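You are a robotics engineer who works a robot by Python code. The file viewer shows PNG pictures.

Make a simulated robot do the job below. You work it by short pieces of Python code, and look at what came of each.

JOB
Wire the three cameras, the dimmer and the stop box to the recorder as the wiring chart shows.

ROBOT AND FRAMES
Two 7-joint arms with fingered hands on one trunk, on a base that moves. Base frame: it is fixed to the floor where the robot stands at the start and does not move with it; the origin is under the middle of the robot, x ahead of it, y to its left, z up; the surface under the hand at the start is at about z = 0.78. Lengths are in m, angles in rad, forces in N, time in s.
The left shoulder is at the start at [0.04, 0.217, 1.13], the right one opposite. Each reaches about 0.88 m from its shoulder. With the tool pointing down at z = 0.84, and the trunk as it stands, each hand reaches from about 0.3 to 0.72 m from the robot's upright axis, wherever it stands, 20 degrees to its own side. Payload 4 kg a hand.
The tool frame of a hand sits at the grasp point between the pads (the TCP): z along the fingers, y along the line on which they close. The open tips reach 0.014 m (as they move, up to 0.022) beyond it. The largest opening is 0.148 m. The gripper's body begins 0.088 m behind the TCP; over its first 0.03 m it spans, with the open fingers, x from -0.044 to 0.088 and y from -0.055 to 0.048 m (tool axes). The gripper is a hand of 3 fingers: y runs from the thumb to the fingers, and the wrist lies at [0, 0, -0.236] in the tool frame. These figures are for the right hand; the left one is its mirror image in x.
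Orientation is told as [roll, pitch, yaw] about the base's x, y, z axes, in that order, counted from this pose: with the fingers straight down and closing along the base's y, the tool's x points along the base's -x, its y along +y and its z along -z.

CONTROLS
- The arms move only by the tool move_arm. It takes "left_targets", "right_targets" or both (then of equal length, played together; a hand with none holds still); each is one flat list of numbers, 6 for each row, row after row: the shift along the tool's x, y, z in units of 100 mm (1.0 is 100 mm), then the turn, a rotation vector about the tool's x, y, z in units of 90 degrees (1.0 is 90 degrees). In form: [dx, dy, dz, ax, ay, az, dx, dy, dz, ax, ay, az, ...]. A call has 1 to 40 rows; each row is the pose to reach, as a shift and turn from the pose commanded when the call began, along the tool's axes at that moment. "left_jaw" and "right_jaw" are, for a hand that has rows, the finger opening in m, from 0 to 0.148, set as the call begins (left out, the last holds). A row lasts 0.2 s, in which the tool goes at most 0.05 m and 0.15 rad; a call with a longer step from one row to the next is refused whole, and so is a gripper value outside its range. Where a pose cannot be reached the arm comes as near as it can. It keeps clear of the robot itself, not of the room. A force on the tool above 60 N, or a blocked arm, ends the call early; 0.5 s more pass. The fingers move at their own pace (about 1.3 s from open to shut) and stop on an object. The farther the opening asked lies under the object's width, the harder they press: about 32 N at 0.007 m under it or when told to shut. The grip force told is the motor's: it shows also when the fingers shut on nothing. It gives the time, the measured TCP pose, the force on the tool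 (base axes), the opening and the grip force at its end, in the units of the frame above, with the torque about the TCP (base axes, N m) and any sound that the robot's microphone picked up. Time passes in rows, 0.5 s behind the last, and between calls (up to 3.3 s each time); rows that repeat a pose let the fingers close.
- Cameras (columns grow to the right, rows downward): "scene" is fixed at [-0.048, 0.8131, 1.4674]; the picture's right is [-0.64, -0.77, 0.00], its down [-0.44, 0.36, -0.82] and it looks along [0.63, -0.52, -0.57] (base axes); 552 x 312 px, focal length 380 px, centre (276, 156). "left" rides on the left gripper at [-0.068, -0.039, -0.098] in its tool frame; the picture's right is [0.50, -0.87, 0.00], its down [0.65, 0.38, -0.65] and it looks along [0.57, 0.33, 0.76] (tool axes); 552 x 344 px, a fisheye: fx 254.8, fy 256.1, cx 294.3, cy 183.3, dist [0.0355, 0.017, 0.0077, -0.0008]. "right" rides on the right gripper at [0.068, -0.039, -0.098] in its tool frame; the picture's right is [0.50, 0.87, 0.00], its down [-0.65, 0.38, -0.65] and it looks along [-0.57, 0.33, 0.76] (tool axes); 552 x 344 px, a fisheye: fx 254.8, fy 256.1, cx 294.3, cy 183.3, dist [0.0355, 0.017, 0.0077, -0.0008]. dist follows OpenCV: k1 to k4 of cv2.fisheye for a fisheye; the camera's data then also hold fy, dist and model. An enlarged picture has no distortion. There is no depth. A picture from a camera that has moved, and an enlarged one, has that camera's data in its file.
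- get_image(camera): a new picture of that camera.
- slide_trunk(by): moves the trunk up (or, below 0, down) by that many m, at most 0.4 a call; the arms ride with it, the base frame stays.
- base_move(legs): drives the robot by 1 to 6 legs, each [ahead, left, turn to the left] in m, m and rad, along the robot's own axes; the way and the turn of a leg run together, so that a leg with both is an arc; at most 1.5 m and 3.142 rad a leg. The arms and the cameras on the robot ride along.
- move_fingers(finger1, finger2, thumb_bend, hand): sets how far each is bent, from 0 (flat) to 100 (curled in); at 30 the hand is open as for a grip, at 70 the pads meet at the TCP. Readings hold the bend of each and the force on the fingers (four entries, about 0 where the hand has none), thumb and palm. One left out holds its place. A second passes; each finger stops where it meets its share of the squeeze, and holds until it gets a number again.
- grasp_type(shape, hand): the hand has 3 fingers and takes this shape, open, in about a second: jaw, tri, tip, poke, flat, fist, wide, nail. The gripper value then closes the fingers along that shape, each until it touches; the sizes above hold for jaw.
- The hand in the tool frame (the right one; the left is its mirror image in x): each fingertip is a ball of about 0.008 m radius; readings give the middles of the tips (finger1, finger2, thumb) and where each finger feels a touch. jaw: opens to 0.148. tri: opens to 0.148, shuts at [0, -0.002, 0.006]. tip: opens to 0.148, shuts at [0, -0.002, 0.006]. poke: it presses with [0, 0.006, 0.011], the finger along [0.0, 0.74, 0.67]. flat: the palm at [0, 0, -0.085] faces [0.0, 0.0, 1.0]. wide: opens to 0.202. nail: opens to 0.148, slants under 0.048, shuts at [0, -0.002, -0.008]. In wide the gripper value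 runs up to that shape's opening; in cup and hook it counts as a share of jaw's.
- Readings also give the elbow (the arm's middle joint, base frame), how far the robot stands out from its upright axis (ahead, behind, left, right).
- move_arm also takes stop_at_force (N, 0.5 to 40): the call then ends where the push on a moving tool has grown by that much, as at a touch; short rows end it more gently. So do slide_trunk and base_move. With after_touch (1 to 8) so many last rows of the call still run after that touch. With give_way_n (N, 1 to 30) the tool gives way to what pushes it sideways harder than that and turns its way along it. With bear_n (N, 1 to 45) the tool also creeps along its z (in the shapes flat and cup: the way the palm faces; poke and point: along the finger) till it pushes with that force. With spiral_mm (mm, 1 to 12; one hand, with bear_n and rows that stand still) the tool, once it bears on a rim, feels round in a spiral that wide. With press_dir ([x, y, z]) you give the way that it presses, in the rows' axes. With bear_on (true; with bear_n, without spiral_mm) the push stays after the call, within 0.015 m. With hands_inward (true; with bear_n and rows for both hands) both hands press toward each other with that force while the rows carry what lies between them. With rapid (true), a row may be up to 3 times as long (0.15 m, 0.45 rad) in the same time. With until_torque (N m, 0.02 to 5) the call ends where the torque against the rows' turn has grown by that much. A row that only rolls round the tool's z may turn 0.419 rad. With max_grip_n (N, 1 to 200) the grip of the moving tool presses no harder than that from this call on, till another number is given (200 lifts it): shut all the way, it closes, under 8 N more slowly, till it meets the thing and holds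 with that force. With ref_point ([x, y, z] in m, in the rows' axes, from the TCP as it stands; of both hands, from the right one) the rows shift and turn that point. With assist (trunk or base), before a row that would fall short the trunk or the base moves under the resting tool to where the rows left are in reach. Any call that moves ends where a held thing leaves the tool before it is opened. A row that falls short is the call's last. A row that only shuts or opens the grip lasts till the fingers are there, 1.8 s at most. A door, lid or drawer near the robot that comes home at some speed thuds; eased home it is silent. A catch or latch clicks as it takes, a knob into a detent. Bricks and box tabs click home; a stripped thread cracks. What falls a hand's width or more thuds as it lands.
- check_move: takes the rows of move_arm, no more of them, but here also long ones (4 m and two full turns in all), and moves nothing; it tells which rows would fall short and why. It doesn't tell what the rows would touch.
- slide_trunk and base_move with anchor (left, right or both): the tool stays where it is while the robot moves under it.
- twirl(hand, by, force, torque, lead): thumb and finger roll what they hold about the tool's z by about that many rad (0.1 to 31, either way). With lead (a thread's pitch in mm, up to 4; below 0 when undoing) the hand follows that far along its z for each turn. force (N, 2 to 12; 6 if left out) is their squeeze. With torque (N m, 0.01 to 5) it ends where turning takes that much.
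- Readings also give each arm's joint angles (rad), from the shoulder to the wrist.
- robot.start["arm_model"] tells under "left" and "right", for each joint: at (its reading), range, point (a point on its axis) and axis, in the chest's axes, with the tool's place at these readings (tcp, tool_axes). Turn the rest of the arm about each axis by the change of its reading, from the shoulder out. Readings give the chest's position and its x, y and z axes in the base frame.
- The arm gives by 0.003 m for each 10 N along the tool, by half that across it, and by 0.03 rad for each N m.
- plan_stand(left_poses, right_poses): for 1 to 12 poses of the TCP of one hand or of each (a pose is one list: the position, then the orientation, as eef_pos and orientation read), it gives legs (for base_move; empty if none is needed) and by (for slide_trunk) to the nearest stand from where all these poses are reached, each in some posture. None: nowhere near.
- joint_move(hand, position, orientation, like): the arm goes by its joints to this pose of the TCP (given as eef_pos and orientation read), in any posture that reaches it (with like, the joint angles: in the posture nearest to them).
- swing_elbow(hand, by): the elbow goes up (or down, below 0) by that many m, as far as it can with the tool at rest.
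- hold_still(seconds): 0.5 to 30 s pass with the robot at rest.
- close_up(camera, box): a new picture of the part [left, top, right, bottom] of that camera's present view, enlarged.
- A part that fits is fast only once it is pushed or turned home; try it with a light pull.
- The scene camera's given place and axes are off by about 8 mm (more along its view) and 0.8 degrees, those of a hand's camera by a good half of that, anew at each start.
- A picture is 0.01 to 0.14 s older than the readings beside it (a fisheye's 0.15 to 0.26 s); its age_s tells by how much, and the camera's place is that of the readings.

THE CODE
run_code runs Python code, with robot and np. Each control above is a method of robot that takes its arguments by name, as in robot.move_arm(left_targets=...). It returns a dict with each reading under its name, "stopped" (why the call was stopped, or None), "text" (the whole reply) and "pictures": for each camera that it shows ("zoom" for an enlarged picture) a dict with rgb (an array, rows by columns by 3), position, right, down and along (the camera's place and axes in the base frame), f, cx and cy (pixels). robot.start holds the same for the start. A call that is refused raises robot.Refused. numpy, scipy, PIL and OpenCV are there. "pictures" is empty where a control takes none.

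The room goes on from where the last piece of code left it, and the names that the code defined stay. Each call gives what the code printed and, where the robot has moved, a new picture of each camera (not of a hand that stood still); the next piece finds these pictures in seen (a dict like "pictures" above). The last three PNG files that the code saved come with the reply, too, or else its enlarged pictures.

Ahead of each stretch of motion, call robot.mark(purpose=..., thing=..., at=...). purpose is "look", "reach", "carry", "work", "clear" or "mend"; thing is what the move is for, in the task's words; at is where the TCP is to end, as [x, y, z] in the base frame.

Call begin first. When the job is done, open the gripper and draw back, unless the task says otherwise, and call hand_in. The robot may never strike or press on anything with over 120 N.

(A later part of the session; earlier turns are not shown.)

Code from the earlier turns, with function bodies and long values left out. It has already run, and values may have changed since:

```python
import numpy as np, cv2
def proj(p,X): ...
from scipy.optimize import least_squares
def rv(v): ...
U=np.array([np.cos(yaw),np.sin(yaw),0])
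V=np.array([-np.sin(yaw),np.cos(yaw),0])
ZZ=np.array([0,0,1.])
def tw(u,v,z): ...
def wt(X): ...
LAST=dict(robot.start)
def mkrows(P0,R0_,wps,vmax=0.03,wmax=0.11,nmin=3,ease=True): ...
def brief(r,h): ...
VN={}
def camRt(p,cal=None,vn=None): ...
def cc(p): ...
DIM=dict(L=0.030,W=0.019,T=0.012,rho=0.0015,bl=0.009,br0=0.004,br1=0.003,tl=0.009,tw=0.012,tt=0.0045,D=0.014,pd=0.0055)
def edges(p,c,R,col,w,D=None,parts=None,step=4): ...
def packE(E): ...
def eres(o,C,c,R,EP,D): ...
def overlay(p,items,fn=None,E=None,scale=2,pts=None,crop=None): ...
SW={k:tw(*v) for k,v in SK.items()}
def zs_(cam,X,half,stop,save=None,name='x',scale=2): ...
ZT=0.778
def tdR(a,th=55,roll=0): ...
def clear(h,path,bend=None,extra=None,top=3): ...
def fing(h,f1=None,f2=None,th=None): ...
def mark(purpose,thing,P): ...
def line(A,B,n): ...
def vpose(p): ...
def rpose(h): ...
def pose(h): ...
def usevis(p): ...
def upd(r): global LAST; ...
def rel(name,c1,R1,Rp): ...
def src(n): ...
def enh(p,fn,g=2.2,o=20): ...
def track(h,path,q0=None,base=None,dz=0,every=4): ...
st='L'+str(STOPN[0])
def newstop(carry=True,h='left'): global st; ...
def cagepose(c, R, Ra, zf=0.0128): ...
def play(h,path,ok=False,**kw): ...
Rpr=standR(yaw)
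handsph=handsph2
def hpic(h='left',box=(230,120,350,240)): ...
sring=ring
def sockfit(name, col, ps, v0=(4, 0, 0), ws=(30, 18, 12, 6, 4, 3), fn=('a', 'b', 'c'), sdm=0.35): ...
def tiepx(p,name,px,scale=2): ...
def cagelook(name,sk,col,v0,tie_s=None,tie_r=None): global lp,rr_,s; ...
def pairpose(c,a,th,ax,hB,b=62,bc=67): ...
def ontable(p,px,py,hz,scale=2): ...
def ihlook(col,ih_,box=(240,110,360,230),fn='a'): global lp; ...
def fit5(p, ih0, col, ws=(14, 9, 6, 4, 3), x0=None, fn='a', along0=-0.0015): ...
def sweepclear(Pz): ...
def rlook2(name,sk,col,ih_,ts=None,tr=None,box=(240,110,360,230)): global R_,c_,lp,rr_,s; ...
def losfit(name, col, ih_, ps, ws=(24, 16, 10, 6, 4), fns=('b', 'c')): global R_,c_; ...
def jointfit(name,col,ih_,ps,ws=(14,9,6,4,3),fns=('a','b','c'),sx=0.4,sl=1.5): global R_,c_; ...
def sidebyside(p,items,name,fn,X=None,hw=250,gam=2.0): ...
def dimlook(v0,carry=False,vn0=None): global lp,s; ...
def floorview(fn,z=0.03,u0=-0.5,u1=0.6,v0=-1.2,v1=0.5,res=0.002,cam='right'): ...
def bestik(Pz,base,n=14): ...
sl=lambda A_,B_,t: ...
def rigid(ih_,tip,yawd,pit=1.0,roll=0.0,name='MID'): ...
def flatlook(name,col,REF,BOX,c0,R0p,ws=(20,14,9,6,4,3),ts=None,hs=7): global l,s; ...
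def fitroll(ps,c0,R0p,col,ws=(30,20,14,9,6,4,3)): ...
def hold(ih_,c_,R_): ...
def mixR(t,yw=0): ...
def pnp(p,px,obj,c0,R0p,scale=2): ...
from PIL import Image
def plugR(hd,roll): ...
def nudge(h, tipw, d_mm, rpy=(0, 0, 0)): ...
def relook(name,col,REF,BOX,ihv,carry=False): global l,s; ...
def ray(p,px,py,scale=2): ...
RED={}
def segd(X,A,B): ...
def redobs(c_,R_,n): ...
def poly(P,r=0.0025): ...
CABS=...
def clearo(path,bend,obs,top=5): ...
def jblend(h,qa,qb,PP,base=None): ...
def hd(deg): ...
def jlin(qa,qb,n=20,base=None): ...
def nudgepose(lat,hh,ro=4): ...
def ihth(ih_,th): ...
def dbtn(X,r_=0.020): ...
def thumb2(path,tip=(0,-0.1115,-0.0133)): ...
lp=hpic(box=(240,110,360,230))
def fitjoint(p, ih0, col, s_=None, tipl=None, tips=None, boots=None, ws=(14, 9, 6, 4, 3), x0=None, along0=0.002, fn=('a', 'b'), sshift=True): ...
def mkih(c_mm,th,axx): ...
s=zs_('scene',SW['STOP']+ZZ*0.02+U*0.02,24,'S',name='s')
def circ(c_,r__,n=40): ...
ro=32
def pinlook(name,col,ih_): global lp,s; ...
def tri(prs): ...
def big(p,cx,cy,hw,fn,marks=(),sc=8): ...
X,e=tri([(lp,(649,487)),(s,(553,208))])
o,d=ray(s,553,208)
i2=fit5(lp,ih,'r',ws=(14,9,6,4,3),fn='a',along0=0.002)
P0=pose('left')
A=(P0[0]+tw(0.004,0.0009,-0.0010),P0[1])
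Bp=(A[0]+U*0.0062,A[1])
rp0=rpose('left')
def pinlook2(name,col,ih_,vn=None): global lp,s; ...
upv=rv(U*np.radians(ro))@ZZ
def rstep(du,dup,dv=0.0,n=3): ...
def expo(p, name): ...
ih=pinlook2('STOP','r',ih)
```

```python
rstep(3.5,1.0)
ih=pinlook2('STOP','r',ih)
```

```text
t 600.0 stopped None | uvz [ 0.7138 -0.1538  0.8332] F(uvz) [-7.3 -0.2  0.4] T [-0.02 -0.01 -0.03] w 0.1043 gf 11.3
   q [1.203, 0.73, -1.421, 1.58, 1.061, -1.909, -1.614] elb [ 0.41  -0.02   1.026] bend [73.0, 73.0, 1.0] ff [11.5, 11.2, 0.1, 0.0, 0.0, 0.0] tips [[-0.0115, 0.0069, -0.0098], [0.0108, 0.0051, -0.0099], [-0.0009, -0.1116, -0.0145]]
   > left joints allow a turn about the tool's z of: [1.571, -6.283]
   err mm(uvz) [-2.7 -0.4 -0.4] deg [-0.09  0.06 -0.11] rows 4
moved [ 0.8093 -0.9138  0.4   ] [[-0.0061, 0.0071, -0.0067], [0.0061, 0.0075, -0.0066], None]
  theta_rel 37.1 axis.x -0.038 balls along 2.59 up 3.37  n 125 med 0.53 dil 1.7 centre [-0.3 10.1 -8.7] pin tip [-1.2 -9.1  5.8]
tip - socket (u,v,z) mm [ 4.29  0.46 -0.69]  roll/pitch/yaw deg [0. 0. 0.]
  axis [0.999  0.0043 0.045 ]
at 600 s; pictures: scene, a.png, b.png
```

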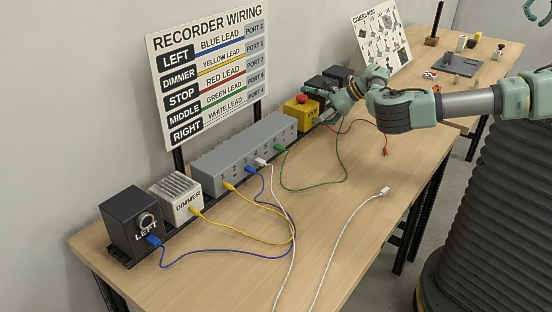

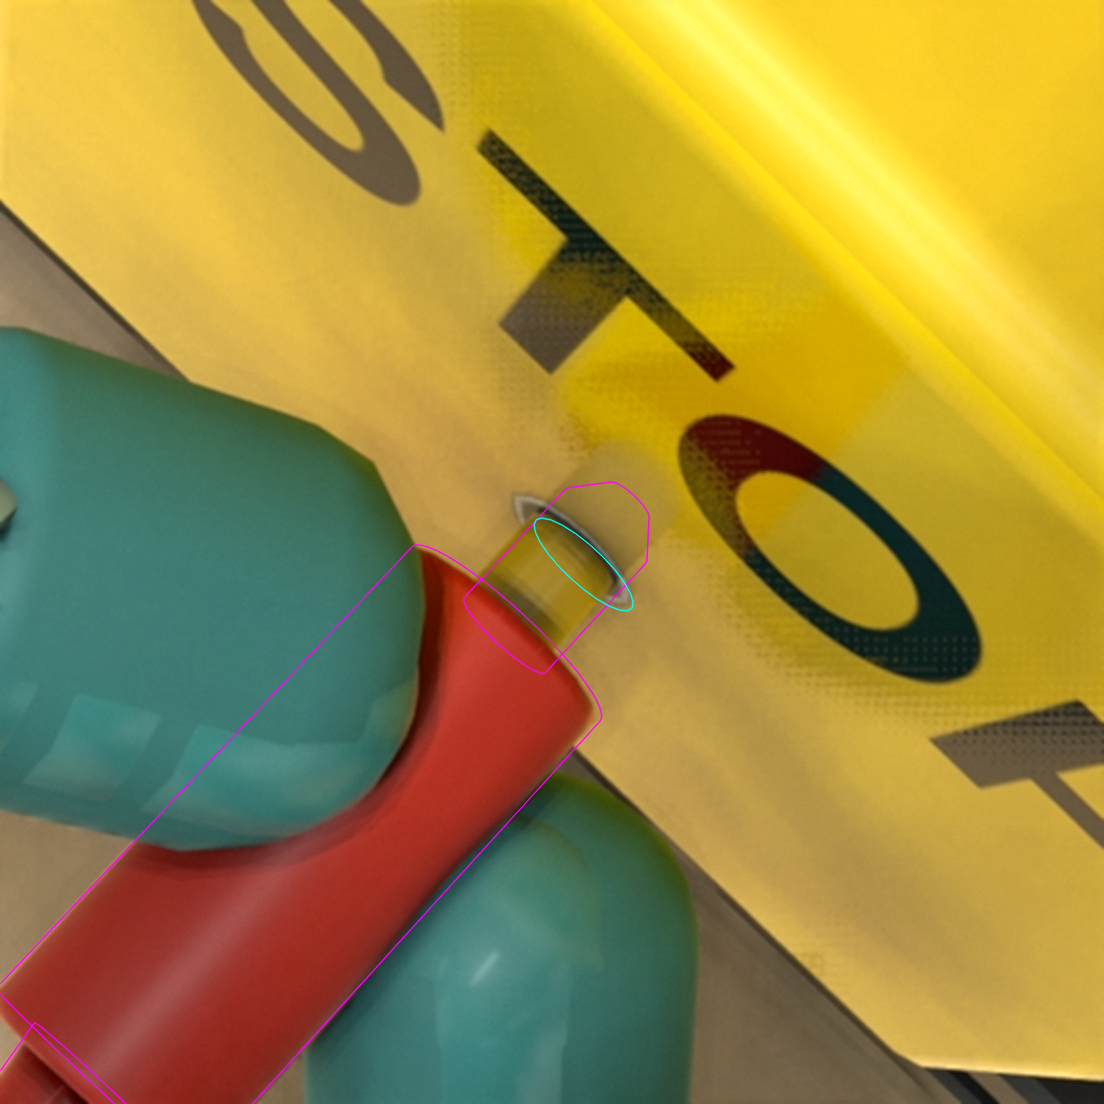

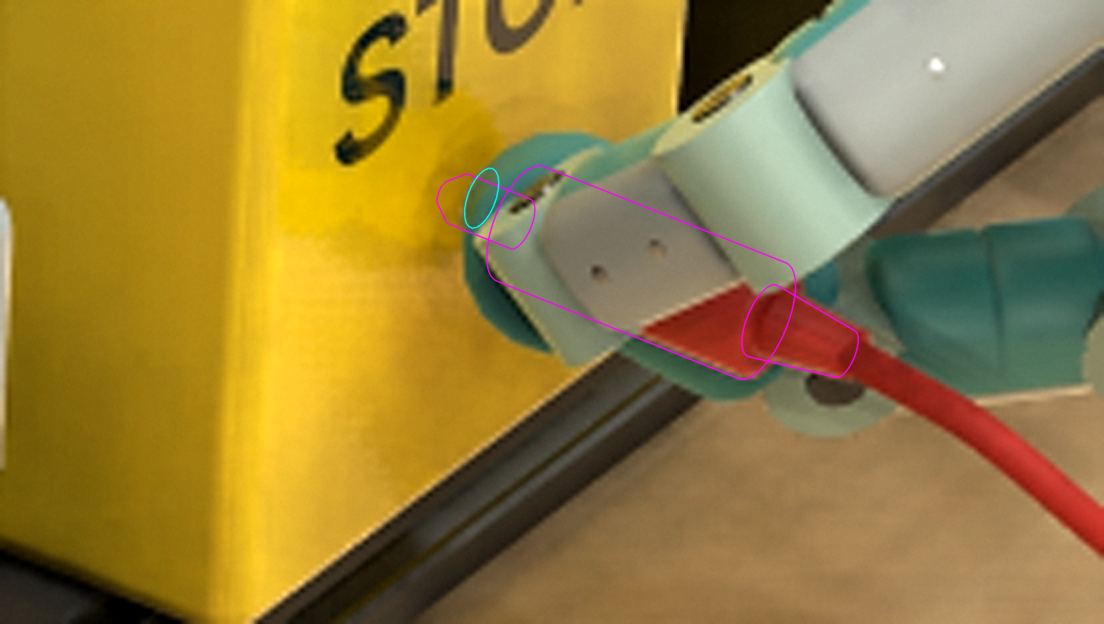

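```python
rstep(3.2,1.0)
ih=pinlook2('STOP','r',ih)
```

```text
t 601.1 stopped None | uvz [ 0.7161 -0.153   0.8355] F(uvz) [-10.5   0.    0.2] T [-0.01  0.03 -0.01] w 0.1055 gf 11.4
   q [1.206, 0.724, -1.421, 1.567, 1.063, -1.904, -1.623] elb [ 0.406 -0.018  1.028] bend [73.0, 73.0, 1.0] ff [12.7, 11.8, 0.1, 0.1, 0.1, 0.0] tips [[-0.011, 0.007, -0.0101], [0.0122, 0.0074, -0.0087], [-0.0009, -0.1116, -0.0145]]
   > left joints allow a turn about the tool's z of: [1.396, -6.283]
   err mm(uvz) [-1.   1.3  1.5] deg [-0.05  0.02  0.11] rows 4
moved [2.2479 0.798  2.3   ] [[-0.0065, 0.0082, -0.008], [0.006, 0.0082, -0.0071], None]
  theta_rel 38.3 axis.x -0.027 balls along 2.94 up 4.22  n 108 med 0.72 dil 3.0 centre [ 0.7 12.1 -7.9] pin tip [ 0.  -6.8  7. ]
tip - socket (u,v,z) mm [ 5.16 -1.25 -0.69]  roll/pitch/yaw deg [0. 0. 0.]
  axis [0.9998 0.0061 0.0204]
at 601 s; pictures: scene, a.png, b.png
```

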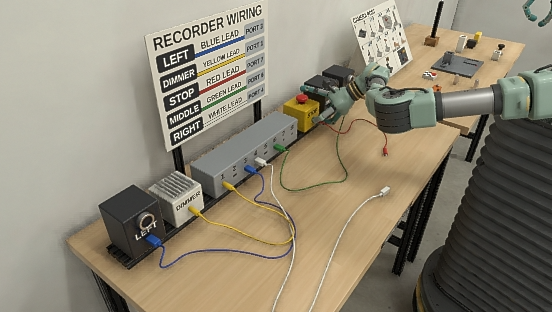

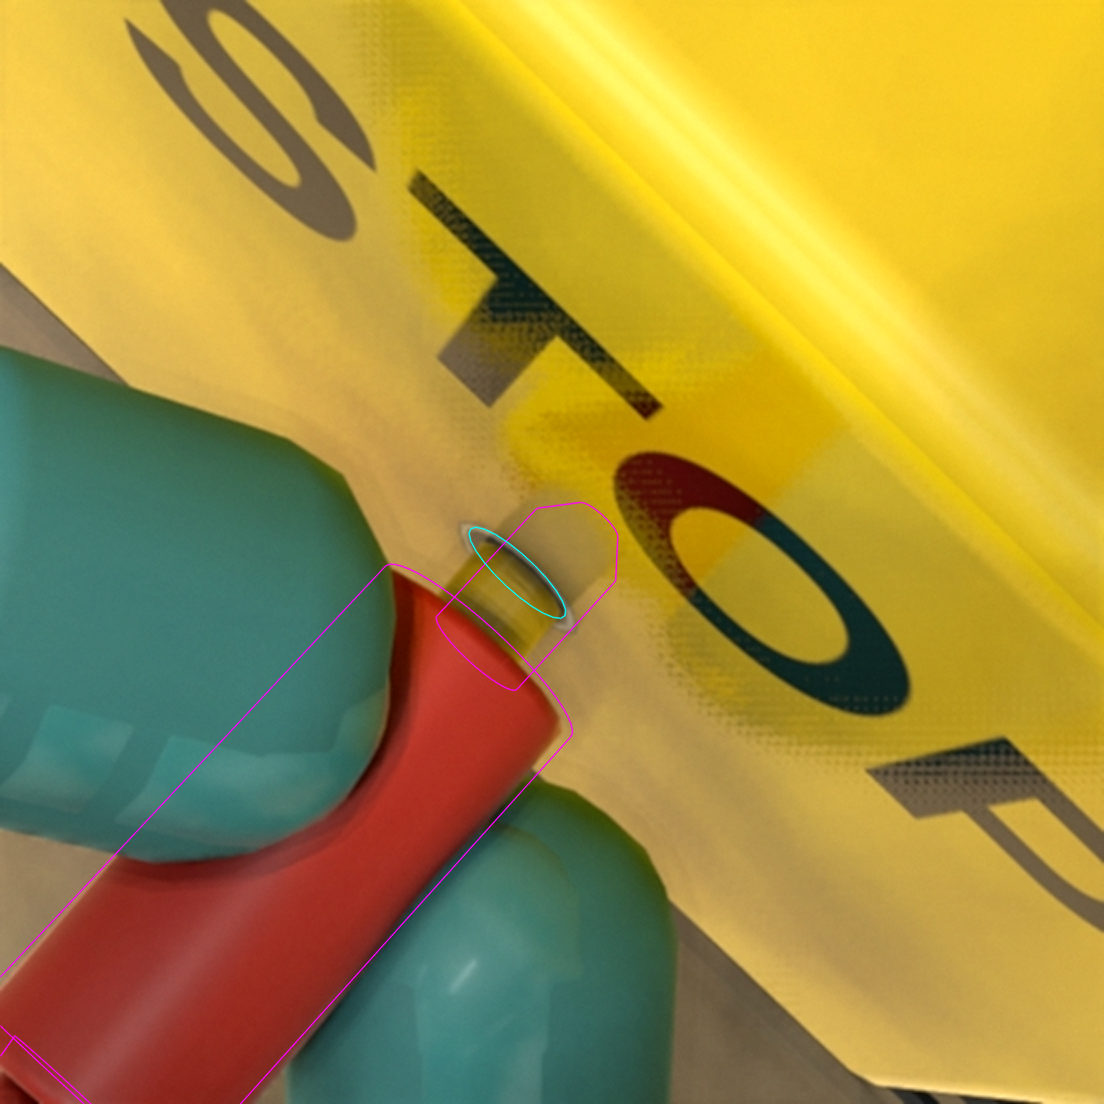

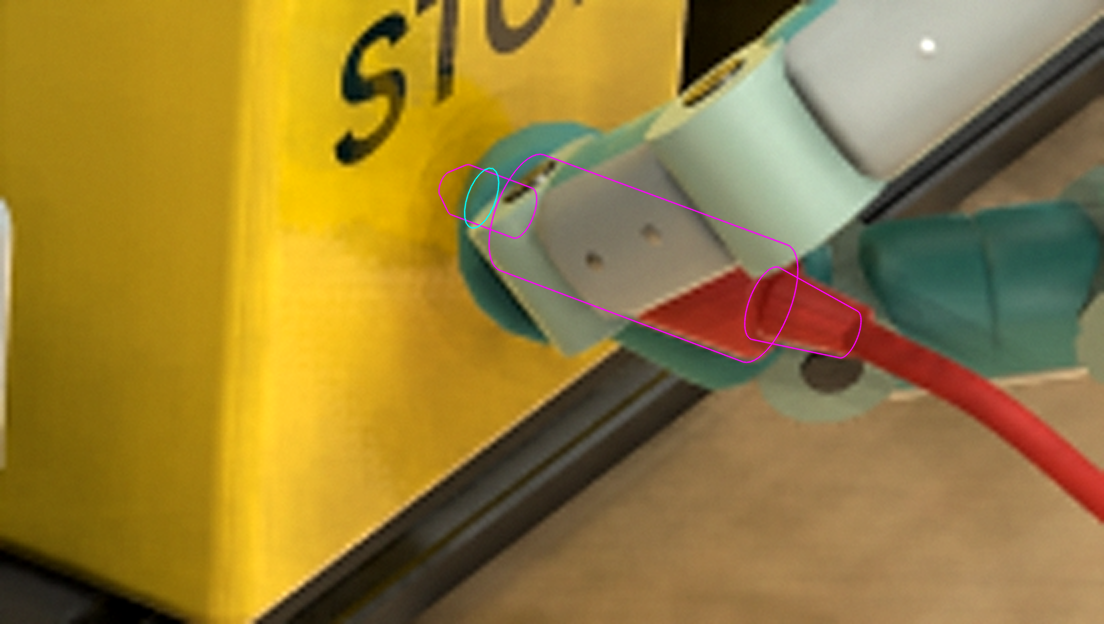

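```python
cS,RS=SW['STOP']-U*(0.0241-0.005),Rpr.copy()
Pv=vpose(lp);Pun=(Pv[0]+tw(-0.003,0,0)-upv*0.002,Pv[1])
def swingpath(Pun,name,c_,R_,ro,thc=83,roc=0):
    G=cagepose(c_,R_,tdR(U,thc,roc),0.014)
    M1=(Pun[0]-U*0.014+ZZ*0.003,tdR(U,50,ro*0.9));M2=((Pun[0]+G[0])/2-U*0.012+ZZ*0.003,tdR(U,67,ro*0.55))
    return mkrows(*Pun,[M1,M2,G],wmax=0.11),G
path,G=swingpath(Pun,'STOP',cS,RS,32);print(len(path),wt(Pun[0]),wt(G[0]))
print(thumb2(path));q_=track('left',path,every=3)
obs={**redobs(cS,RS,'r1'),'g':CABS['gcab'],**redobs(*RED['r2'],'r2')}
clearo([Pun]+path,[46,46,30],obs);clear('left',[Pun]+path,[46,46,63],top=6)
S=[s_ for s_ in handsph('left',[46,46,30]) if s_[0][:2] in('f1','f2')]
for P_,R_ in [Pun]+path[:4]: print([ (s_[0],wt(P_+R_@s_[1]).round(3).tolist()) for s_ in S if s_[0] in('f1ball','f2ball','f2pip')])
```

```text
11 [ 0.7128 -0.1538  0.8329] [ 0.6726 -0.1531  0.8348]
[('MID', np.float64(14.1)), ('stop', np.float64(15.3)), ('button', np.float64(20.1))]
    2 [ 1.13  0.82 -1.45  1.75  0.82 -1.79 -1.52] elb [0.39 0.01 1.02] m 0.76 dq 0.12
    5 [ 1.    0.96 -1.48  1.9   0.35 -1.53 -1.31] elb [0.35 0.06 1.01] m 0.61 dq 0.16
    8 [ 0.86  0.99 -1.46  1.88 -0.07 -1.39 -0.96] elb [0.33 0.07 0.99] m 0.63 dq 0.12
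    10 [ 0.81  0.99 -1.45  1.85 -0.19 -1.38 -0.83] elb [0.32 0.07 0.98] m 0.66 dq 0.04
   things mm: [('g', -6.5, 'f2pip', 9), ('r2ends', 26.7, 'wrist', 11), ('r2', 27.4, 'wrist', 11), ('r1', 34.1, 'f1dip', 0), ('r1ends', 36.9, 'f1dip', 0)]
   clearance mm: [('stop', np.float64(-9.5), 'thdip', 0), ('button', np.float64(0.8), 'thdist', 0), ('table', np.float64(1.8), 'f2tip', 0), ('rail', np.float64(22.3), 'f2ball', 0), ('MID', np.float64(26.5), 'thprox', 0), ('rec', np.float64(32.4), 'f1tip', 0)]
[('f2pip', [0.661, -0.206, 0.817]), ('f1ball', [0.697, -0.104, 0.839]), ('f2ball', [0.696, -0.181, 0.791])]
[('f2pip', [0.659, -0.205, 0.816]), ('f1ball', [0.695, -0.104, 0.839]), ('f2ball', [0.694, -0.181, 0.791])]
[('f2pip', [0.653, -0.204, 0.815]), ('f1ball', [0.691, -0.104, 0.839]), ('f2ball', [0.691, -0.181, 0.792])]
[('f2pip', [0.647, -0.202, 0.814]), ('f1ball', [0.687, -0.103, 0.837]), ('f2ball', [0.687, -0.182, 0.793])]
[('f2pip', [0.64, -0.201, 0.812]), ('f1ball', [0.682, -0.102, 0.834]), ('f2ball', [0.682, -0.184, 0.794])]
at 601 s; pictures: none, as the robot has not moved
```

```python
def maskc(I,col):
    I=I.astype(float);R__,G__,B__=I[...,0],I[...,1],I[...,2]
    return (G__>R__*1.35)&(G__>B__*1.35) if col=='g' else (R__>G__*2.0)&(R__>B__*2.0)
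sg=robot.close_up(camera='scene',box=[290,90,400,200])['pictures']['zoom'];sg['cam']='scene';sg['stop']=None
lg=robot.close_up(camera='left',box=[90,200,440,344])['pictures']['zoom'];lg['cam']='left';lg['stop']=st
Image.fromarray(cv2.resize(sg['rgb'],None,fx=2,fy=2,interpolation=cv2.INTER_CUBIC)).save('a.png');Image.fromarray(cv2.resize(lg['rgb'],None,fx=2,fy=2,interpolation=cv2.INTER_CUBIC)).save('b.png')
ml=maskc(lg['rgb'],'g');ms=maskc(sg['rgb'],'g');from scipy.ndimage import distance_transform_edt as edt,map_coordinates as mapc
Ds=edt(~ms);GC=[]
for x_ in range(10,ml.shape[1],25):
    ys=np.nonzero(ml[:,x_])[0]
    if 3<len(ys)<40:
        o,d=ray(lg,x_*2,ys.mean()*2);zz=np.linspace(ZT+0.002,0.85,150);X=o+((zz-o[2])/d[2])[:,None]*d;uv=proj(cc(sg),X);e=mapc(Ds,[uv[:,1],uv[:,0]],order=1,cval=99)
        ok=np.nonzero(e<0.5)[0]
        if len(ok): GC.append(wt(X[int(np.median(ok))]));print(x_,GC[-1],len(ok))
```

```text
10 [ 0.5879 -0.0919  0.8051] 28
35 [ 0.5895 -0.0964  0.7986] 33
60 [ 0.5921 -0.1022  0.793 ] 37
85 [ 0.5968 -0.1101  0.7911] 32
210 [ 0.6241 -0.1621  0.7972] 12
260 [ 0.6332 -0.1859  0.8037] 8
285 [ 0.6369 -0.1981  0.8075] 10
310 [ 0.6454 -0.2086  0.7874] 5
535 [ 0.7192 -0.2538  0.8472] 12
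at 601 s; pictures: a.png, b.png
```

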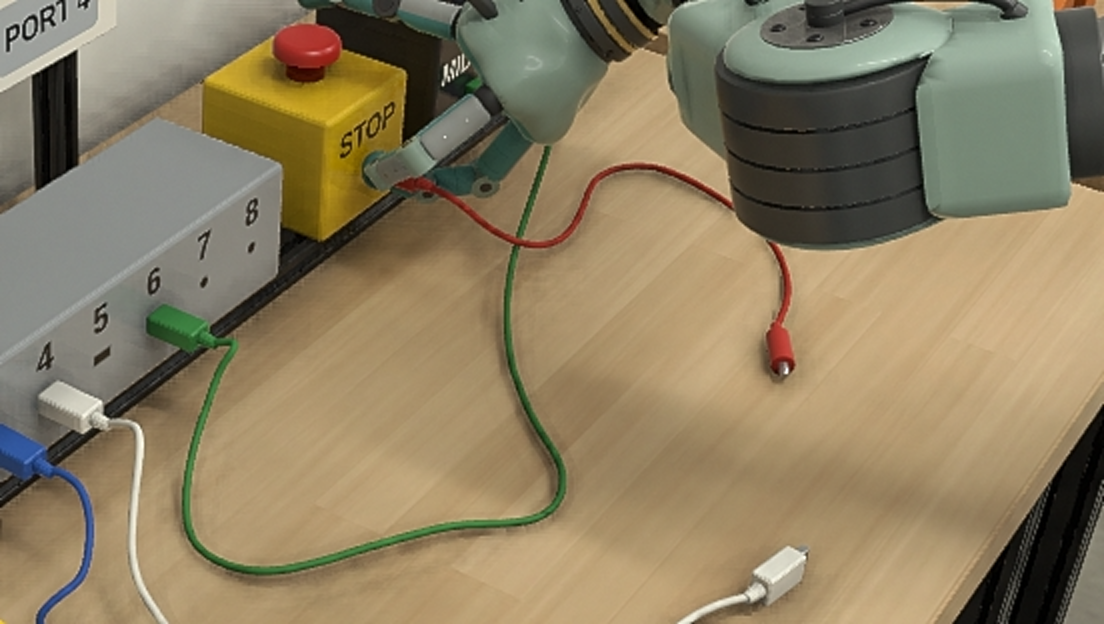

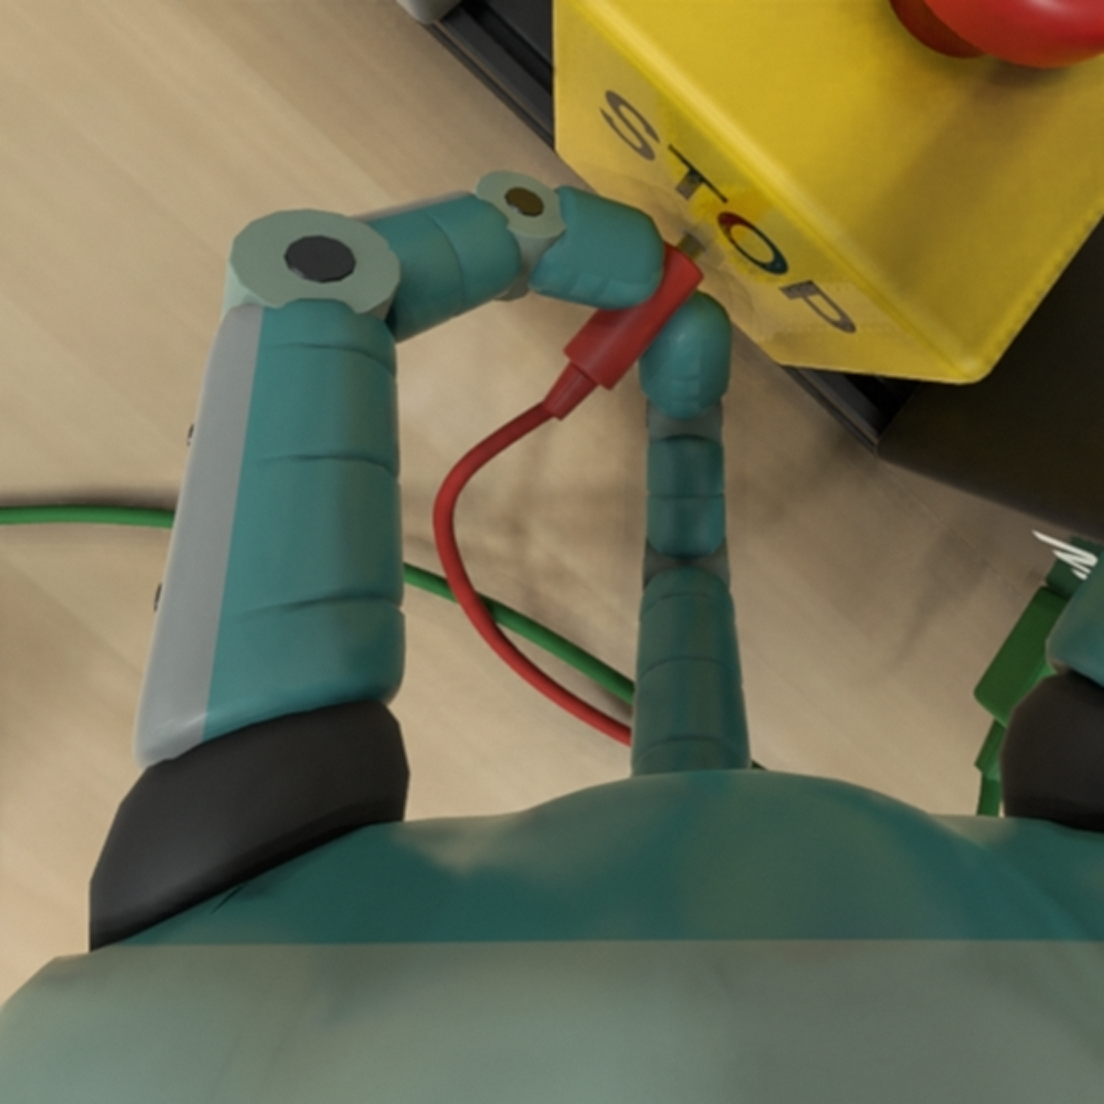

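```python
CABS['gcab']=poly([(0.68,-0.274,0.834),(0.664,-0.268,0.835),(0.65,-0.24,0.825),(0.637,-0.198,0.8075),(0.633,-0.186,0.804),(0.624,-0.162,0.797),(0.597,-0.110,0.788),(0.565,-0.08,0.782),(0.52,-0.045,0.782),(0.50,0.0,0.782),(0.54,0.055,0.782)])
CABS['r1cab']=poly([(0.677,-0.153,0.834),(0.655,-0.148,0.826),(0.635,-0.155,0.810),(0.62,-0.175,0.80),(0.613,-0.2,0.793),(0.63,-0.26,0.782)])
obs={**redobs(cS,RS,'r1'),'g':CABS['gcab'],'rc':CABS['r1cab'],**redobs(*RED['r2'],'r2')}
def swingpath(Pun,c_,R_,ro,thc=80,roc=-20,up=0.016):
    G=cagepose(c_,R_,tdR(U,thc,roc),0.014)
    M1=(Pun[0]-U*0.010+ZZ*up*0.8,tdR(U,50,ro*0.75+roc*0.25));M2=((Pun[0]+G[0])/2-U*0.012+ZZ*up,tdR(U,68,ro*0.25+roc*0.75))
    return mkrows(*Pun,[M1,M2,G],wmax=0.11),G
path,G=swingpath(Pun,cS,RS,32);print(len(path),wt(G[0]))
print(thumb2(path));q_=track('left',path,every=3)
def clearf(path,bend,obs):
    global handsph
    hs=handsph;handsph=lambda h_,b_,*k:[s_ for s_ in hs(h_,b_) if s_[0][:2]!='th']
    try: clearo(path,bend,obs);clear('left',path,bend,top=3)
    finally: handsph=hs
clearf([Pun]+path,[48,52,30],obs)
clearo([G,(G[0]+U*0.015,G[1])],[63,63,63],obs);clear('left',[G,(G[0]+U*0.015,G[1])],[63,63,63])
```

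```text
13 [ 0.6726 -0.1528  0.835 ]
[('MID', np.float64(15.5)), ('stop', np.float64(16.3)), ('button', np.float64(19.5))]
    2 [ 1.16  0.83 -1.4   1.71  0.92 -1.74 -1.57] elb [0.39 0.02 1.03] m 0.80 dq 0.08
    5 [ 1.04  0.98 -1.36  1.87  0.62 -1.43 -1.41] elb [0.35 0.06 1.02] m 0.64 dq 0.11
    8 [ 0.86  1.05 -1.29  1.93  0.22 -1.21 -1.09] elb [0.32 0.09 1.  ] m 0.58 dq 0.14
    11 [ 0.67  1.01 -1.21  1.88 -0.18 -1.18 -0.72] elb [0.3  0.09 0.97] m 0.63 dq 0.09
    12 [ 0.65  1.   -1.2   1.87 -0.22 -1.19 -0.68] elb [0.3  0.08 0.96] m 0.64 dq 0.04
   things mm: [('g', 5.0, 'f1prox', 13), ('r1', 18.8, 'f2ball', 4), ('r1ends', 21.8, 'f2ball', 4), ('rc', 25.7, 'f2ball', 6), ('r2ends', 39.8, 'wrist', 13)]
   clearance mm: [('table', np.float64(6.3), 'f1pip', 13), ('stop', np.float64(12.3), 'f2ball', 0), ('rail', np.float64(17.9), 'f2ball', 0)]
   things mm: [('r1', 6.3, 'thball', 1), ('g', 8.4, 'f1prox', 0), ('rc', 8.9, 'f1ball', 0), ('r1ends', 9.3, 'thball', 0), ('r2ends', 38.1, 'wrist', 1)]
   clearance mm: [('stop', np.float64(13.2), 'thtip', 1), ('table', np.float64(14.6), 'f1pip', 0), ('rail', np.float64(27.9), 'f1tip', 1)]
at 601 s; pictures: none, as the robot has not moved
```

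```python
P0=pose('left');Bp=(P0[0]+(-U*5.8-upv*2.3)*1e-3,P0[1])
mark('clear','red plug',Bp[0])
r=play('left',line(P0,Bp,2));print(LAST['left_touch'])
r=fing('left',50,50)
newstop(True,'left');lp=zs_('left',SW['STOP']-U*0.02,55,st,name='l');s=zs_('scene',SW['STOP']-U*0.02,10,'S',name='s')
c_,R_,v_=sockfit('STOP','r',[lp,s],v0=(5,0,0),ws=(30,18,12,6,4,3));print(wt(vpose(lp)[0]))
```

```text
t 601.8 stopped None | uvz [ 0.7138 -0.1531  0.8337] F(uvz) [-1.9  0.2  0.1] T [ 0.04  0.03 -0.02] w 0.1042 gf 10.4
   q [1.201, 0.73, -1.421, 1.581, 1.058, -1.911, -1.611] elb [ 0.407 -0.022  1.025] bend [73.0, 73.0, 1.0] ff [10.7, 9.7, 0.1, 0.0, 0.1, 0.0] tips [[-0.0123, 0.0063, -0.0101], [0.0113, 0.005, -0.0096], [-0.0009, -0.1116, -0.0145]]
   > left joints allow a turn about the tool's z of: [1.571, -6.283]
   err mm(uvz) [ 3.5 -1.3  0.2] deg [ 0.23 -0.06 -0.08] rows 2
[[-0.0061, 0.0072, -0.0066], [0.0059, 0.0074, -0.0064], None]
t 603.1 stopped None | uvz [ 0.7148 -0.153   0.8331] F(uvz) [ 0.1 -0.6  0.1] T [-0.02 -0.01  0.02] w 0.121 gf 0.0
   q [1.199, 0.731, -1.421, 1.581, 1.058, -1.909, -1.611] elb [ 0.407 -0.019  1.027] bend [55.0, 54.0, 1.0] ff [0.1, 0.0, 0.0, 0.0, 0.0, 0.0] tips [[-0.0327, 0.0187, 0.0022], [0.0335, 0.0201, 0.003], [-0.0009, -0.1116, -0.0145]]
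  depth 4.3 pitch 5.5 yaw 0.7 mouth v -0.52 z -0.38 n [246, 50] med 0.49 centre off (v,z) mm [-0.8 -2.3]
[ 0.714  -0.154   0.8319]
at 603 s; pictures: scene, left, a.png, b.png
```

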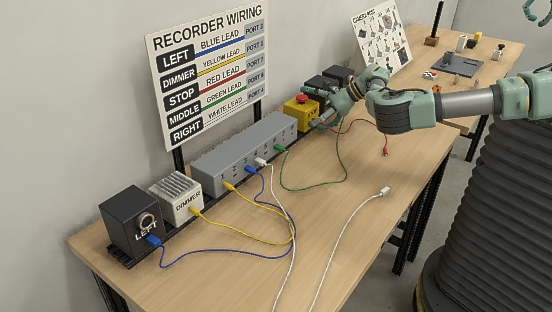

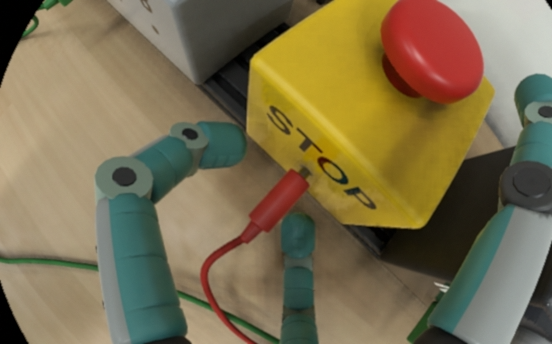

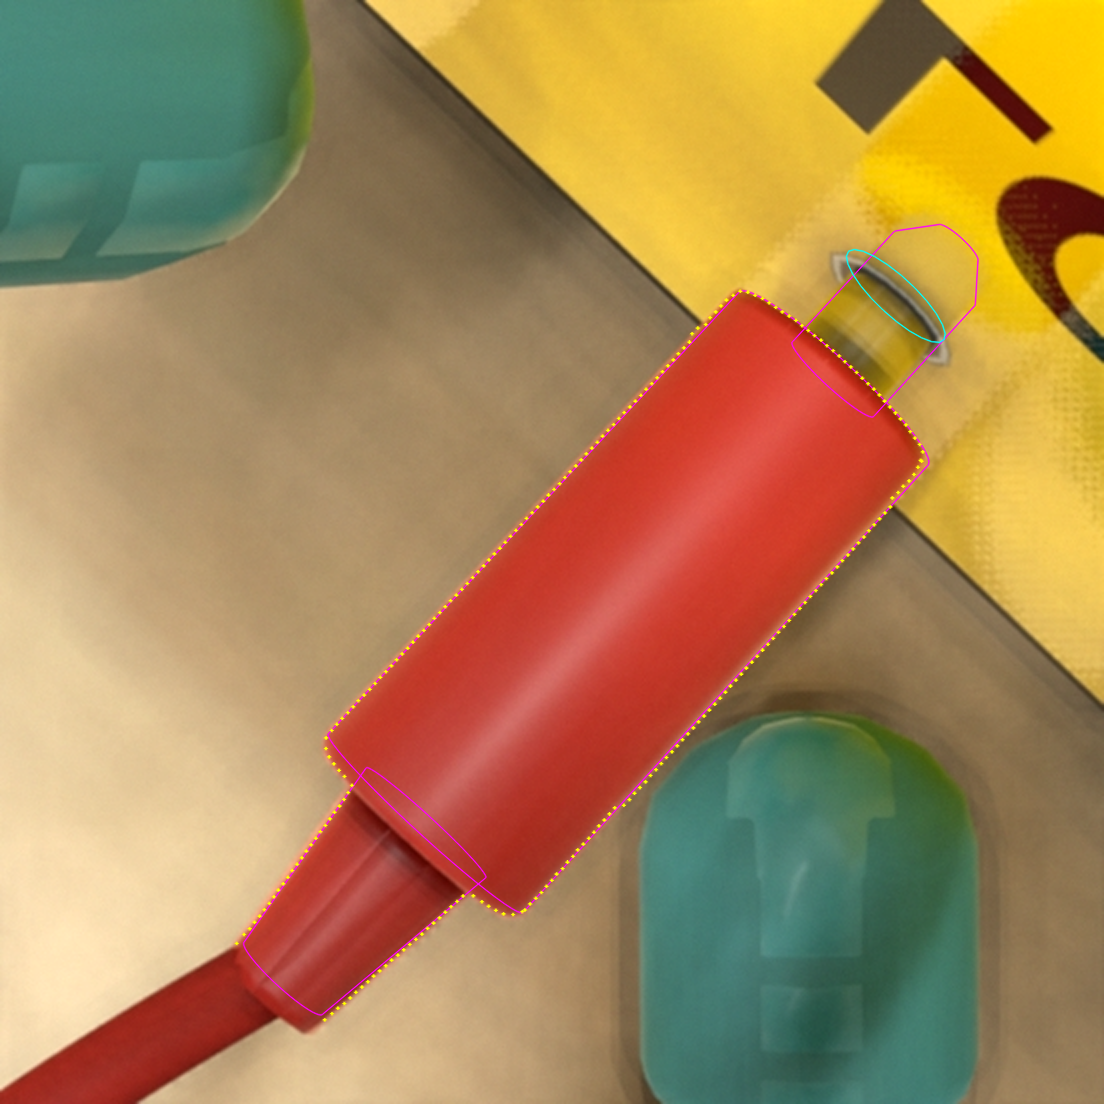

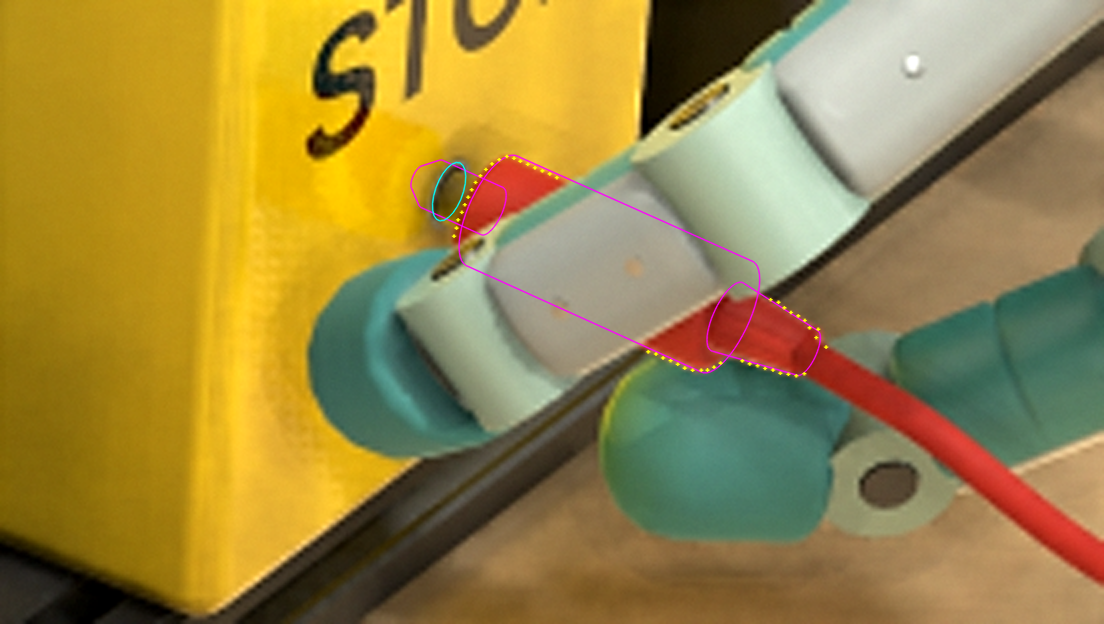

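```python
cS,RS=c_+U*0.0004,R_.copy();usevis(lp);P0=pose('left')
path,G=swingpath(P0,cS,RS,32);print(thumb2(path))
mark('reach','red plug',G[0])
r=play('left',path)
r=fing('left',63,63,63)
if abs(LAST['left_bend'][2]-63)>2: r=upd(robot.hold_still(seconds=0.8));brief(r,'left')
c_,R_,v_=cagelook('STOP',[7,8],'r',(4.7,5,0))
```

```text
visual-read tcp mm [-0.8 -1.  -1.2] [-0.06  0.07 -0.05]
[('MID', np.float64(15.4)), ('stop', np.float64(15.6)), ('button', np.float64(19.5))]
t 606.5 stopped None | uvz [ 0.6725 -0.153   0.8307] F(uvz) [-0.7 -0.   0.2] T [-0.   -0.02  0.01] w 0.1263 gf 0.0
   q [0.627, 1.011, -1.168, 1.878, -0.236, -1.171, -0.688] elb [0.29  0.085 0.958] bend [50.0, 50.0, 1.0] ff [0.1, 0.0, 0.0, 0.1, 0.1, 0.0] tips [[-0.0389, 0.0218, 0.0057], [0.039, 0.0222, 0.0062], [-0.0009, -0.1116, -0.0145]]
   > left joints allow a turn about the tool's z of: [3.142, -4.887]
   err mm(uvz) [-0.8 -0.1 -0.9] deg [-0.01  0.41 -0.4 ] rows 13
t 607.8 stopped None | uvz [ 0.6723 -0.153   0.8307] F(uvz) [0.4 0.4 0.8] T [ 0.01 -0.    0.01] w 0.0304 gf 0.0
   q [0.627, 1.011, -1.169, 1.878, -0.236, -1.171, -0.688] elb [0.29  0.085 0.958] bend [63.0, 63.0, 63.0] ff [0.1, 0.0, 0.0, 0.1, 0.1, 0.0] tips [[-0.0181, 0.0098, 0.0063], [0.0185, 0.0101, 0.0057], [0.0005, -0.031, 0.011]]

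  depth -1.1 pitch 4.7 yaw -1.2 mouth v 2.37 z 1.73 n [151, 62] med 0.87 centre off (v,z) mm [ 2.9 -0.3]
rear face in tool [-2.9 -4.8  7.5] boot 6 mm behind [-3.1 -3.4  1.7]
at 608 s; pictures: scene, left, a.png, b.png
```

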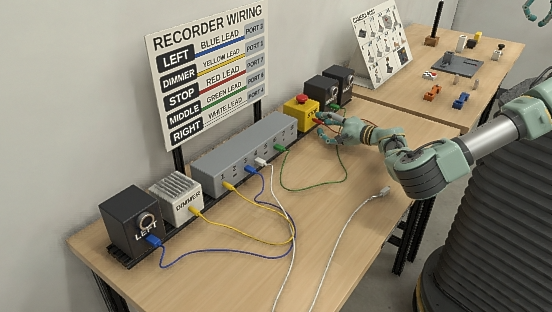

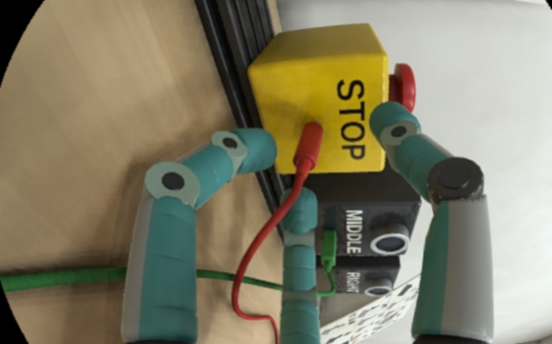

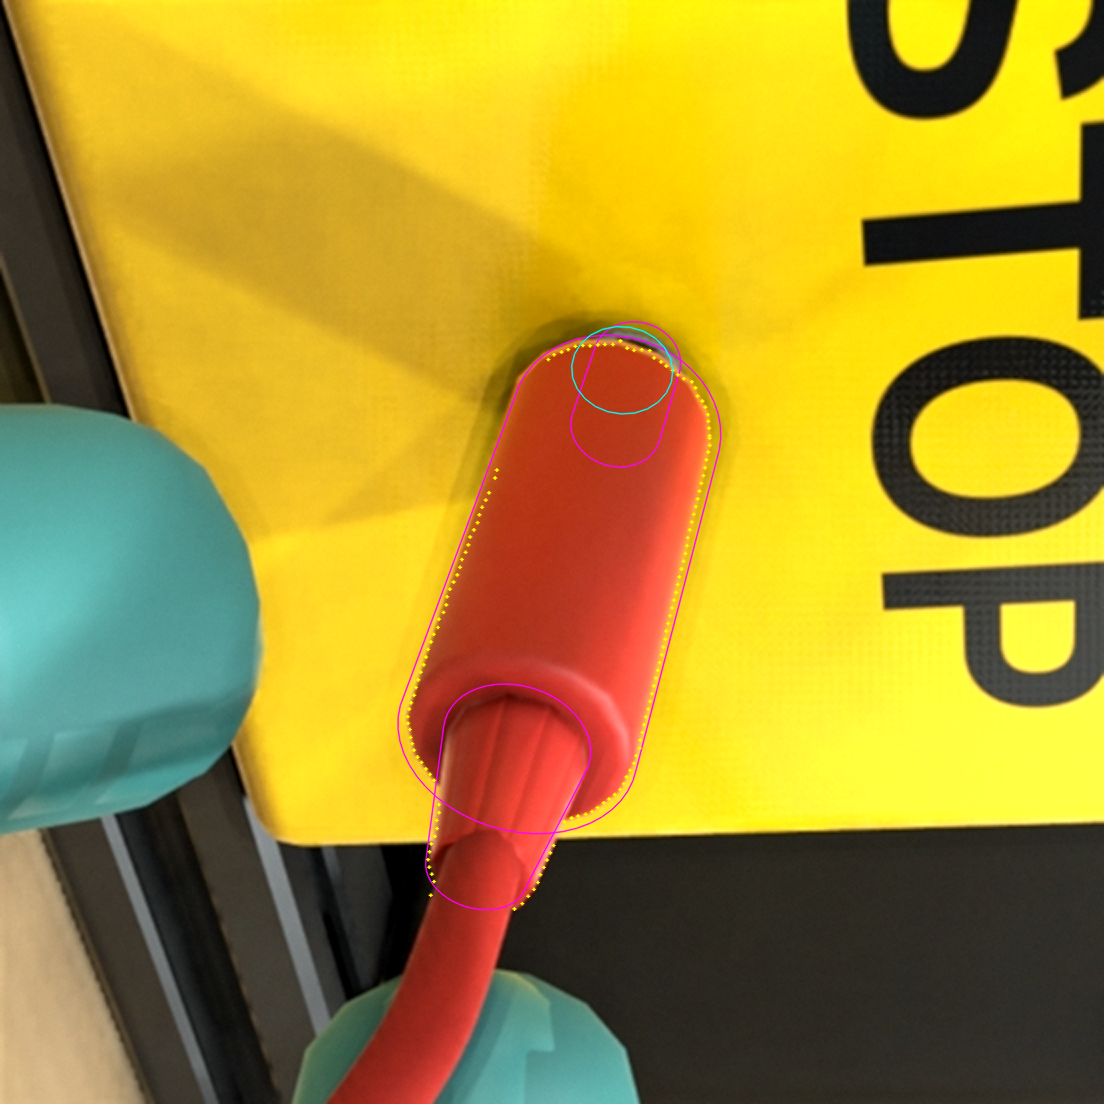

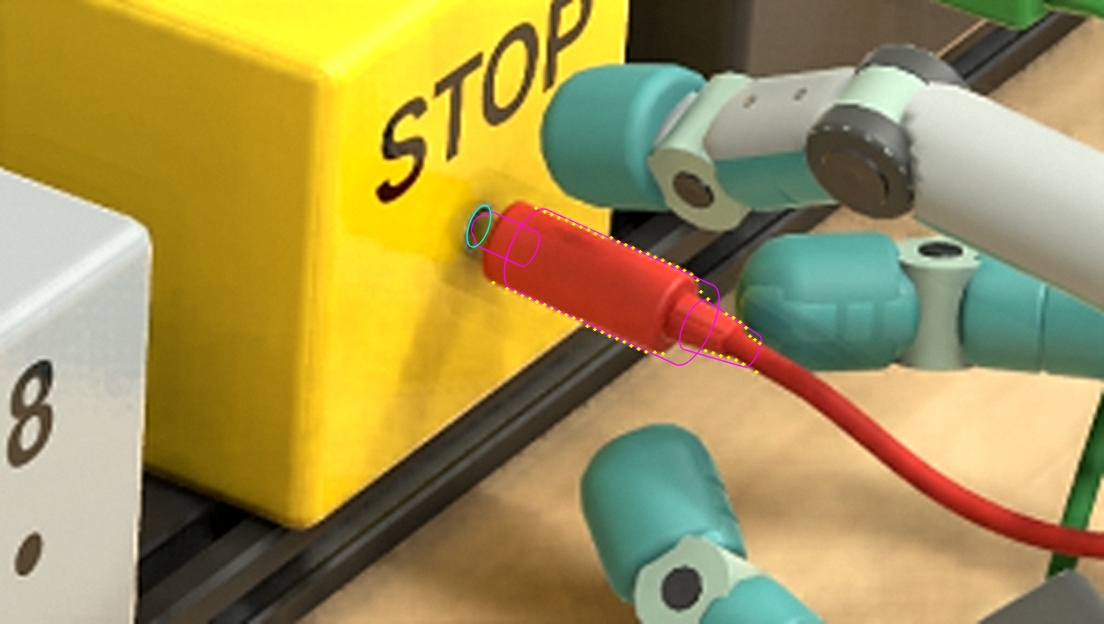

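```python
r=upd(robot.hold_still(seconds=0.5));brief(r,'left')
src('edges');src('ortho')
```

```text
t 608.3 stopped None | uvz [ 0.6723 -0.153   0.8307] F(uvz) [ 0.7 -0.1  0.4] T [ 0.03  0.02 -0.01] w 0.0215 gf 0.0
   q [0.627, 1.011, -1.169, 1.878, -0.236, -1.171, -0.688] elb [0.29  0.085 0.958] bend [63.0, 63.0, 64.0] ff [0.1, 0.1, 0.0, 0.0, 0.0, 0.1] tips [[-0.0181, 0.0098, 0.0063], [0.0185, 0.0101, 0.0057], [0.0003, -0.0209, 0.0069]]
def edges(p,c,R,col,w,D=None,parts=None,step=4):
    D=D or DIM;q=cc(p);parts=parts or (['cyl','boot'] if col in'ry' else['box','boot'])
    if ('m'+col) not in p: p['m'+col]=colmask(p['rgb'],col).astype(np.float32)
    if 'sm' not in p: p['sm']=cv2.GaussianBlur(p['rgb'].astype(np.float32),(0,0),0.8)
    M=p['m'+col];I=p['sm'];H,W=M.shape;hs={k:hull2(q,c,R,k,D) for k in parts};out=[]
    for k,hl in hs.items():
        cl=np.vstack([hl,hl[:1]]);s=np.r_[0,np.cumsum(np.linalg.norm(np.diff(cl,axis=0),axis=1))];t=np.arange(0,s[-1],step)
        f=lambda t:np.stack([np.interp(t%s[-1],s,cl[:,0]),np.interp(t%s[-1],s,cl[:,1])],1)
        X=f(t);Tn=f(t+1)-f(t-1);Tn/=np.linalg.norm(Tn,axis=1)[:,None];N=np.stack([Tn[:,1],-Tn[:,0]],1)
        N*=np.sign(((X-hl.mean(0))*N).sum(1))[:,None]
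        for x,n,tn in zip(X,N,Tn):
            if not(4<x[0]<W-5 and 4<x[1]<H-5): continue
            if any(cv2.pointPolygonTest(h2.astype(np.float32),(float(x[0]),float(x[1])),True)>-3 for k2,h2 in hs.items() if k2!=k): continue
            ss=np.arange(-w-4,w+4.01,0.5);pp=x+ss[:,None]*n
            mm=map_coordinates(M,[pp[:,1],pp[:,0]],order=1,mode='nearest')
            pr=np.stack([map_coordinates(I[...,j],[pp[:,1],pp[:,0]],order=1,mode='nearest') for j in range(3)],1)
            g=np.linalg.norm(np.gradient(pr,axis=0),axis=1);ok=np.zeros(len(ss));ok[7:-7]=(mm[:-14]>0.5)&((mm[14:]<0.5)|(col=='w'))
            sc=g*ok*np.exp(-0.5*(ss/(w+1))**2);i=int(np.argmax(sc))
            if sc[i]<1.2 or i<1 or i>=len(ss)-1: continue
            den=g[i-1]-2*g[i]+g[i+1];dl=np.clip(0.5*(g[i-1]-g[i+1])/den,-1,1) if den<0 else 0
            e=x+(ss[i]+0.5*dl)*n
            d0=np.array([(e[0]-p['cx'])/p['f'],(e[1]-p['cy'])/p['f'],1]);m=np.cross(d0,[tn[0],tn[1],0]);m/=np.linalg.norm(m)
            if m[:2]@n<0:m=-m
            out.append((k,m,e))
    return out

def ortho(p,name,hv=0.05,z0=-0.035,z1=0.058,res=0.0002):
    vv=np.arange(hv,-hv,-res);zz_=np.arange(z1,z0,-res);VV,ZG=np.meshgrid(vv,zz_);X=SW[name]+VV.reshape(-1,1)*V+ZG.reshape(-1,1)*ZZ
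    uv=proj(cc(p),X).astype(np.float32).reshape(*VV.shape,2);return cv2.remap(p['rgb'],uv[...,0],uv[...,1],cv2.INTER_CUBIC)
at 608 s; pictures: scene, left
```

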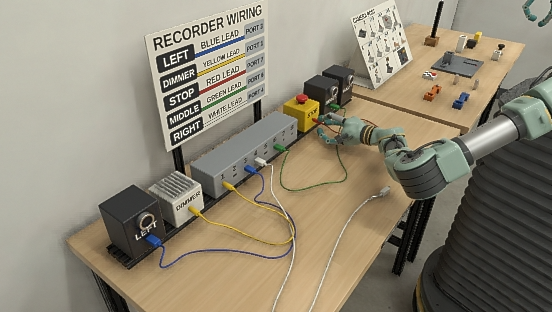

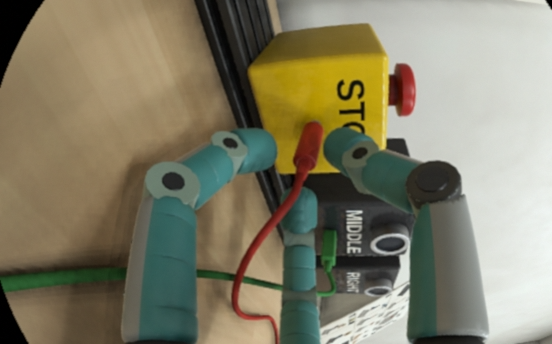

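```python
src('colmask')
def sockfit2(name,col,lp,s,v0,ws=(14,9,6,4,3),fn=('a','b'),sc=0.0015):
    # as sockfit, but the hand camera may shift and nothing is dilated
    def un(v):
        R_=rv(ZZ*np.radians(v[2]))@rv(V*np.radians(-v[1]))@Rpr;return SW[name]+V*v[3]*1e-3+ZZ*v[4]*1e-3-R_[:,0]*(0.0241-v[0]*1e-3),R_
    v=np.r_[v0,np.zeros(5)].astype(float);ps=[lp,s]
    for p in ps:
        I=p['rgb'].astype(float);p['mr']=((I[...,0]>1.55*I[...,1])&(I[...,0]>1.55*I[...,2])).astype(np.float32)
    for w in ws:
        c_,R_=un(v);sh=[v[5:8]*1e-3,np.zeros(3)];Es=[edges(p,c_-d_,R_,col,max(5,w*(1.5 if p is lp else 0.7))) for p,d_ in zip(ps,sh)];EPs=[packE(E) for E in Es];cams=[camRt(p) for p in ps]
        def f(v_):
            c_,R_=un(v_);sh=[v_[5:8]*1e-3,np.zeros(3)]
            return np.concatenate([eres(o+d_,C,c_,R_,EP,DIM)/(np.linalg.norm(c_-o)/p['f'])/max(0.9,w/6) for (o,C),EP,p,d_ in zip(cams,EPs,ps,sh)]+[v_[3:5]/0.1,v_[5:8]*1e-3/sc*2])
        r_=least_squares(f,v,loss='soft_l1');v=r_.x
    c_,R_=un(v);VN[lp['stop']][:3]+=camRt(lp)[1].T@v[5:8]*1e-3
    print('  depth %.1f pitch %.1f yaw %.1f mouth v %.2f z %.2f'%tuple(v[:5]),'cam shift',wt(v[5:8]).round(1),'n',[len(E) for E in Es],'med %.2f'%np.median(np.abs(r_.fun)))
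    for p,E,n_ in zip(ps,Es,fn or ()): overlay(enh(p,None,1.2,5),[(c_,R_,col)],n_,E,pts=[sring(name)])
    Pv=vpose(lp);print('  rear face in tool',(Pv[1].T@(c_-R_[:,0]*0.0147-Pv[0])*1000).round(1),'boot 6 mm behind',(Pv[1].T@(c_-R_[:,0]*0.0207-Pv[0])*1000).round(1))
    return c_,R_,v
newstop(False,'left');lp=zs_('left',SW['STOP']-U*0.025,55,st,name='l');s=zs_('scene',SW['STOP']-U*0.02,10,'S',name='s')
c_,R_,v_=sockfit2('STOP','r',lp,s,(4.8,5,0))
```

```text
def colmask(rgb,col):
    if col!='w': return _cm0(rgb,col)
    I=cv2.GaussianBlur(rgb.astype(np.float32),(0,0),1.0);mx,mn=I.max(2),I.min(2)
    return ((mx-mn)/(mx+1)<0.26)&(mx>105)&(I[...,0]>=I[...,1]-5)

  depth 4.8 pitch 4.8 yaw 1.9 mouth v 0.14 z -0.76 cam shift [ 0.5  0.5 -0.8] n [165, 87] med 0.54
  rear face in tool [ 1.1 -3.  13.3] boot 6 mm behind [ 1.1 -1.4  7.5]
at 608 s; pictures: a.png, b.png
```

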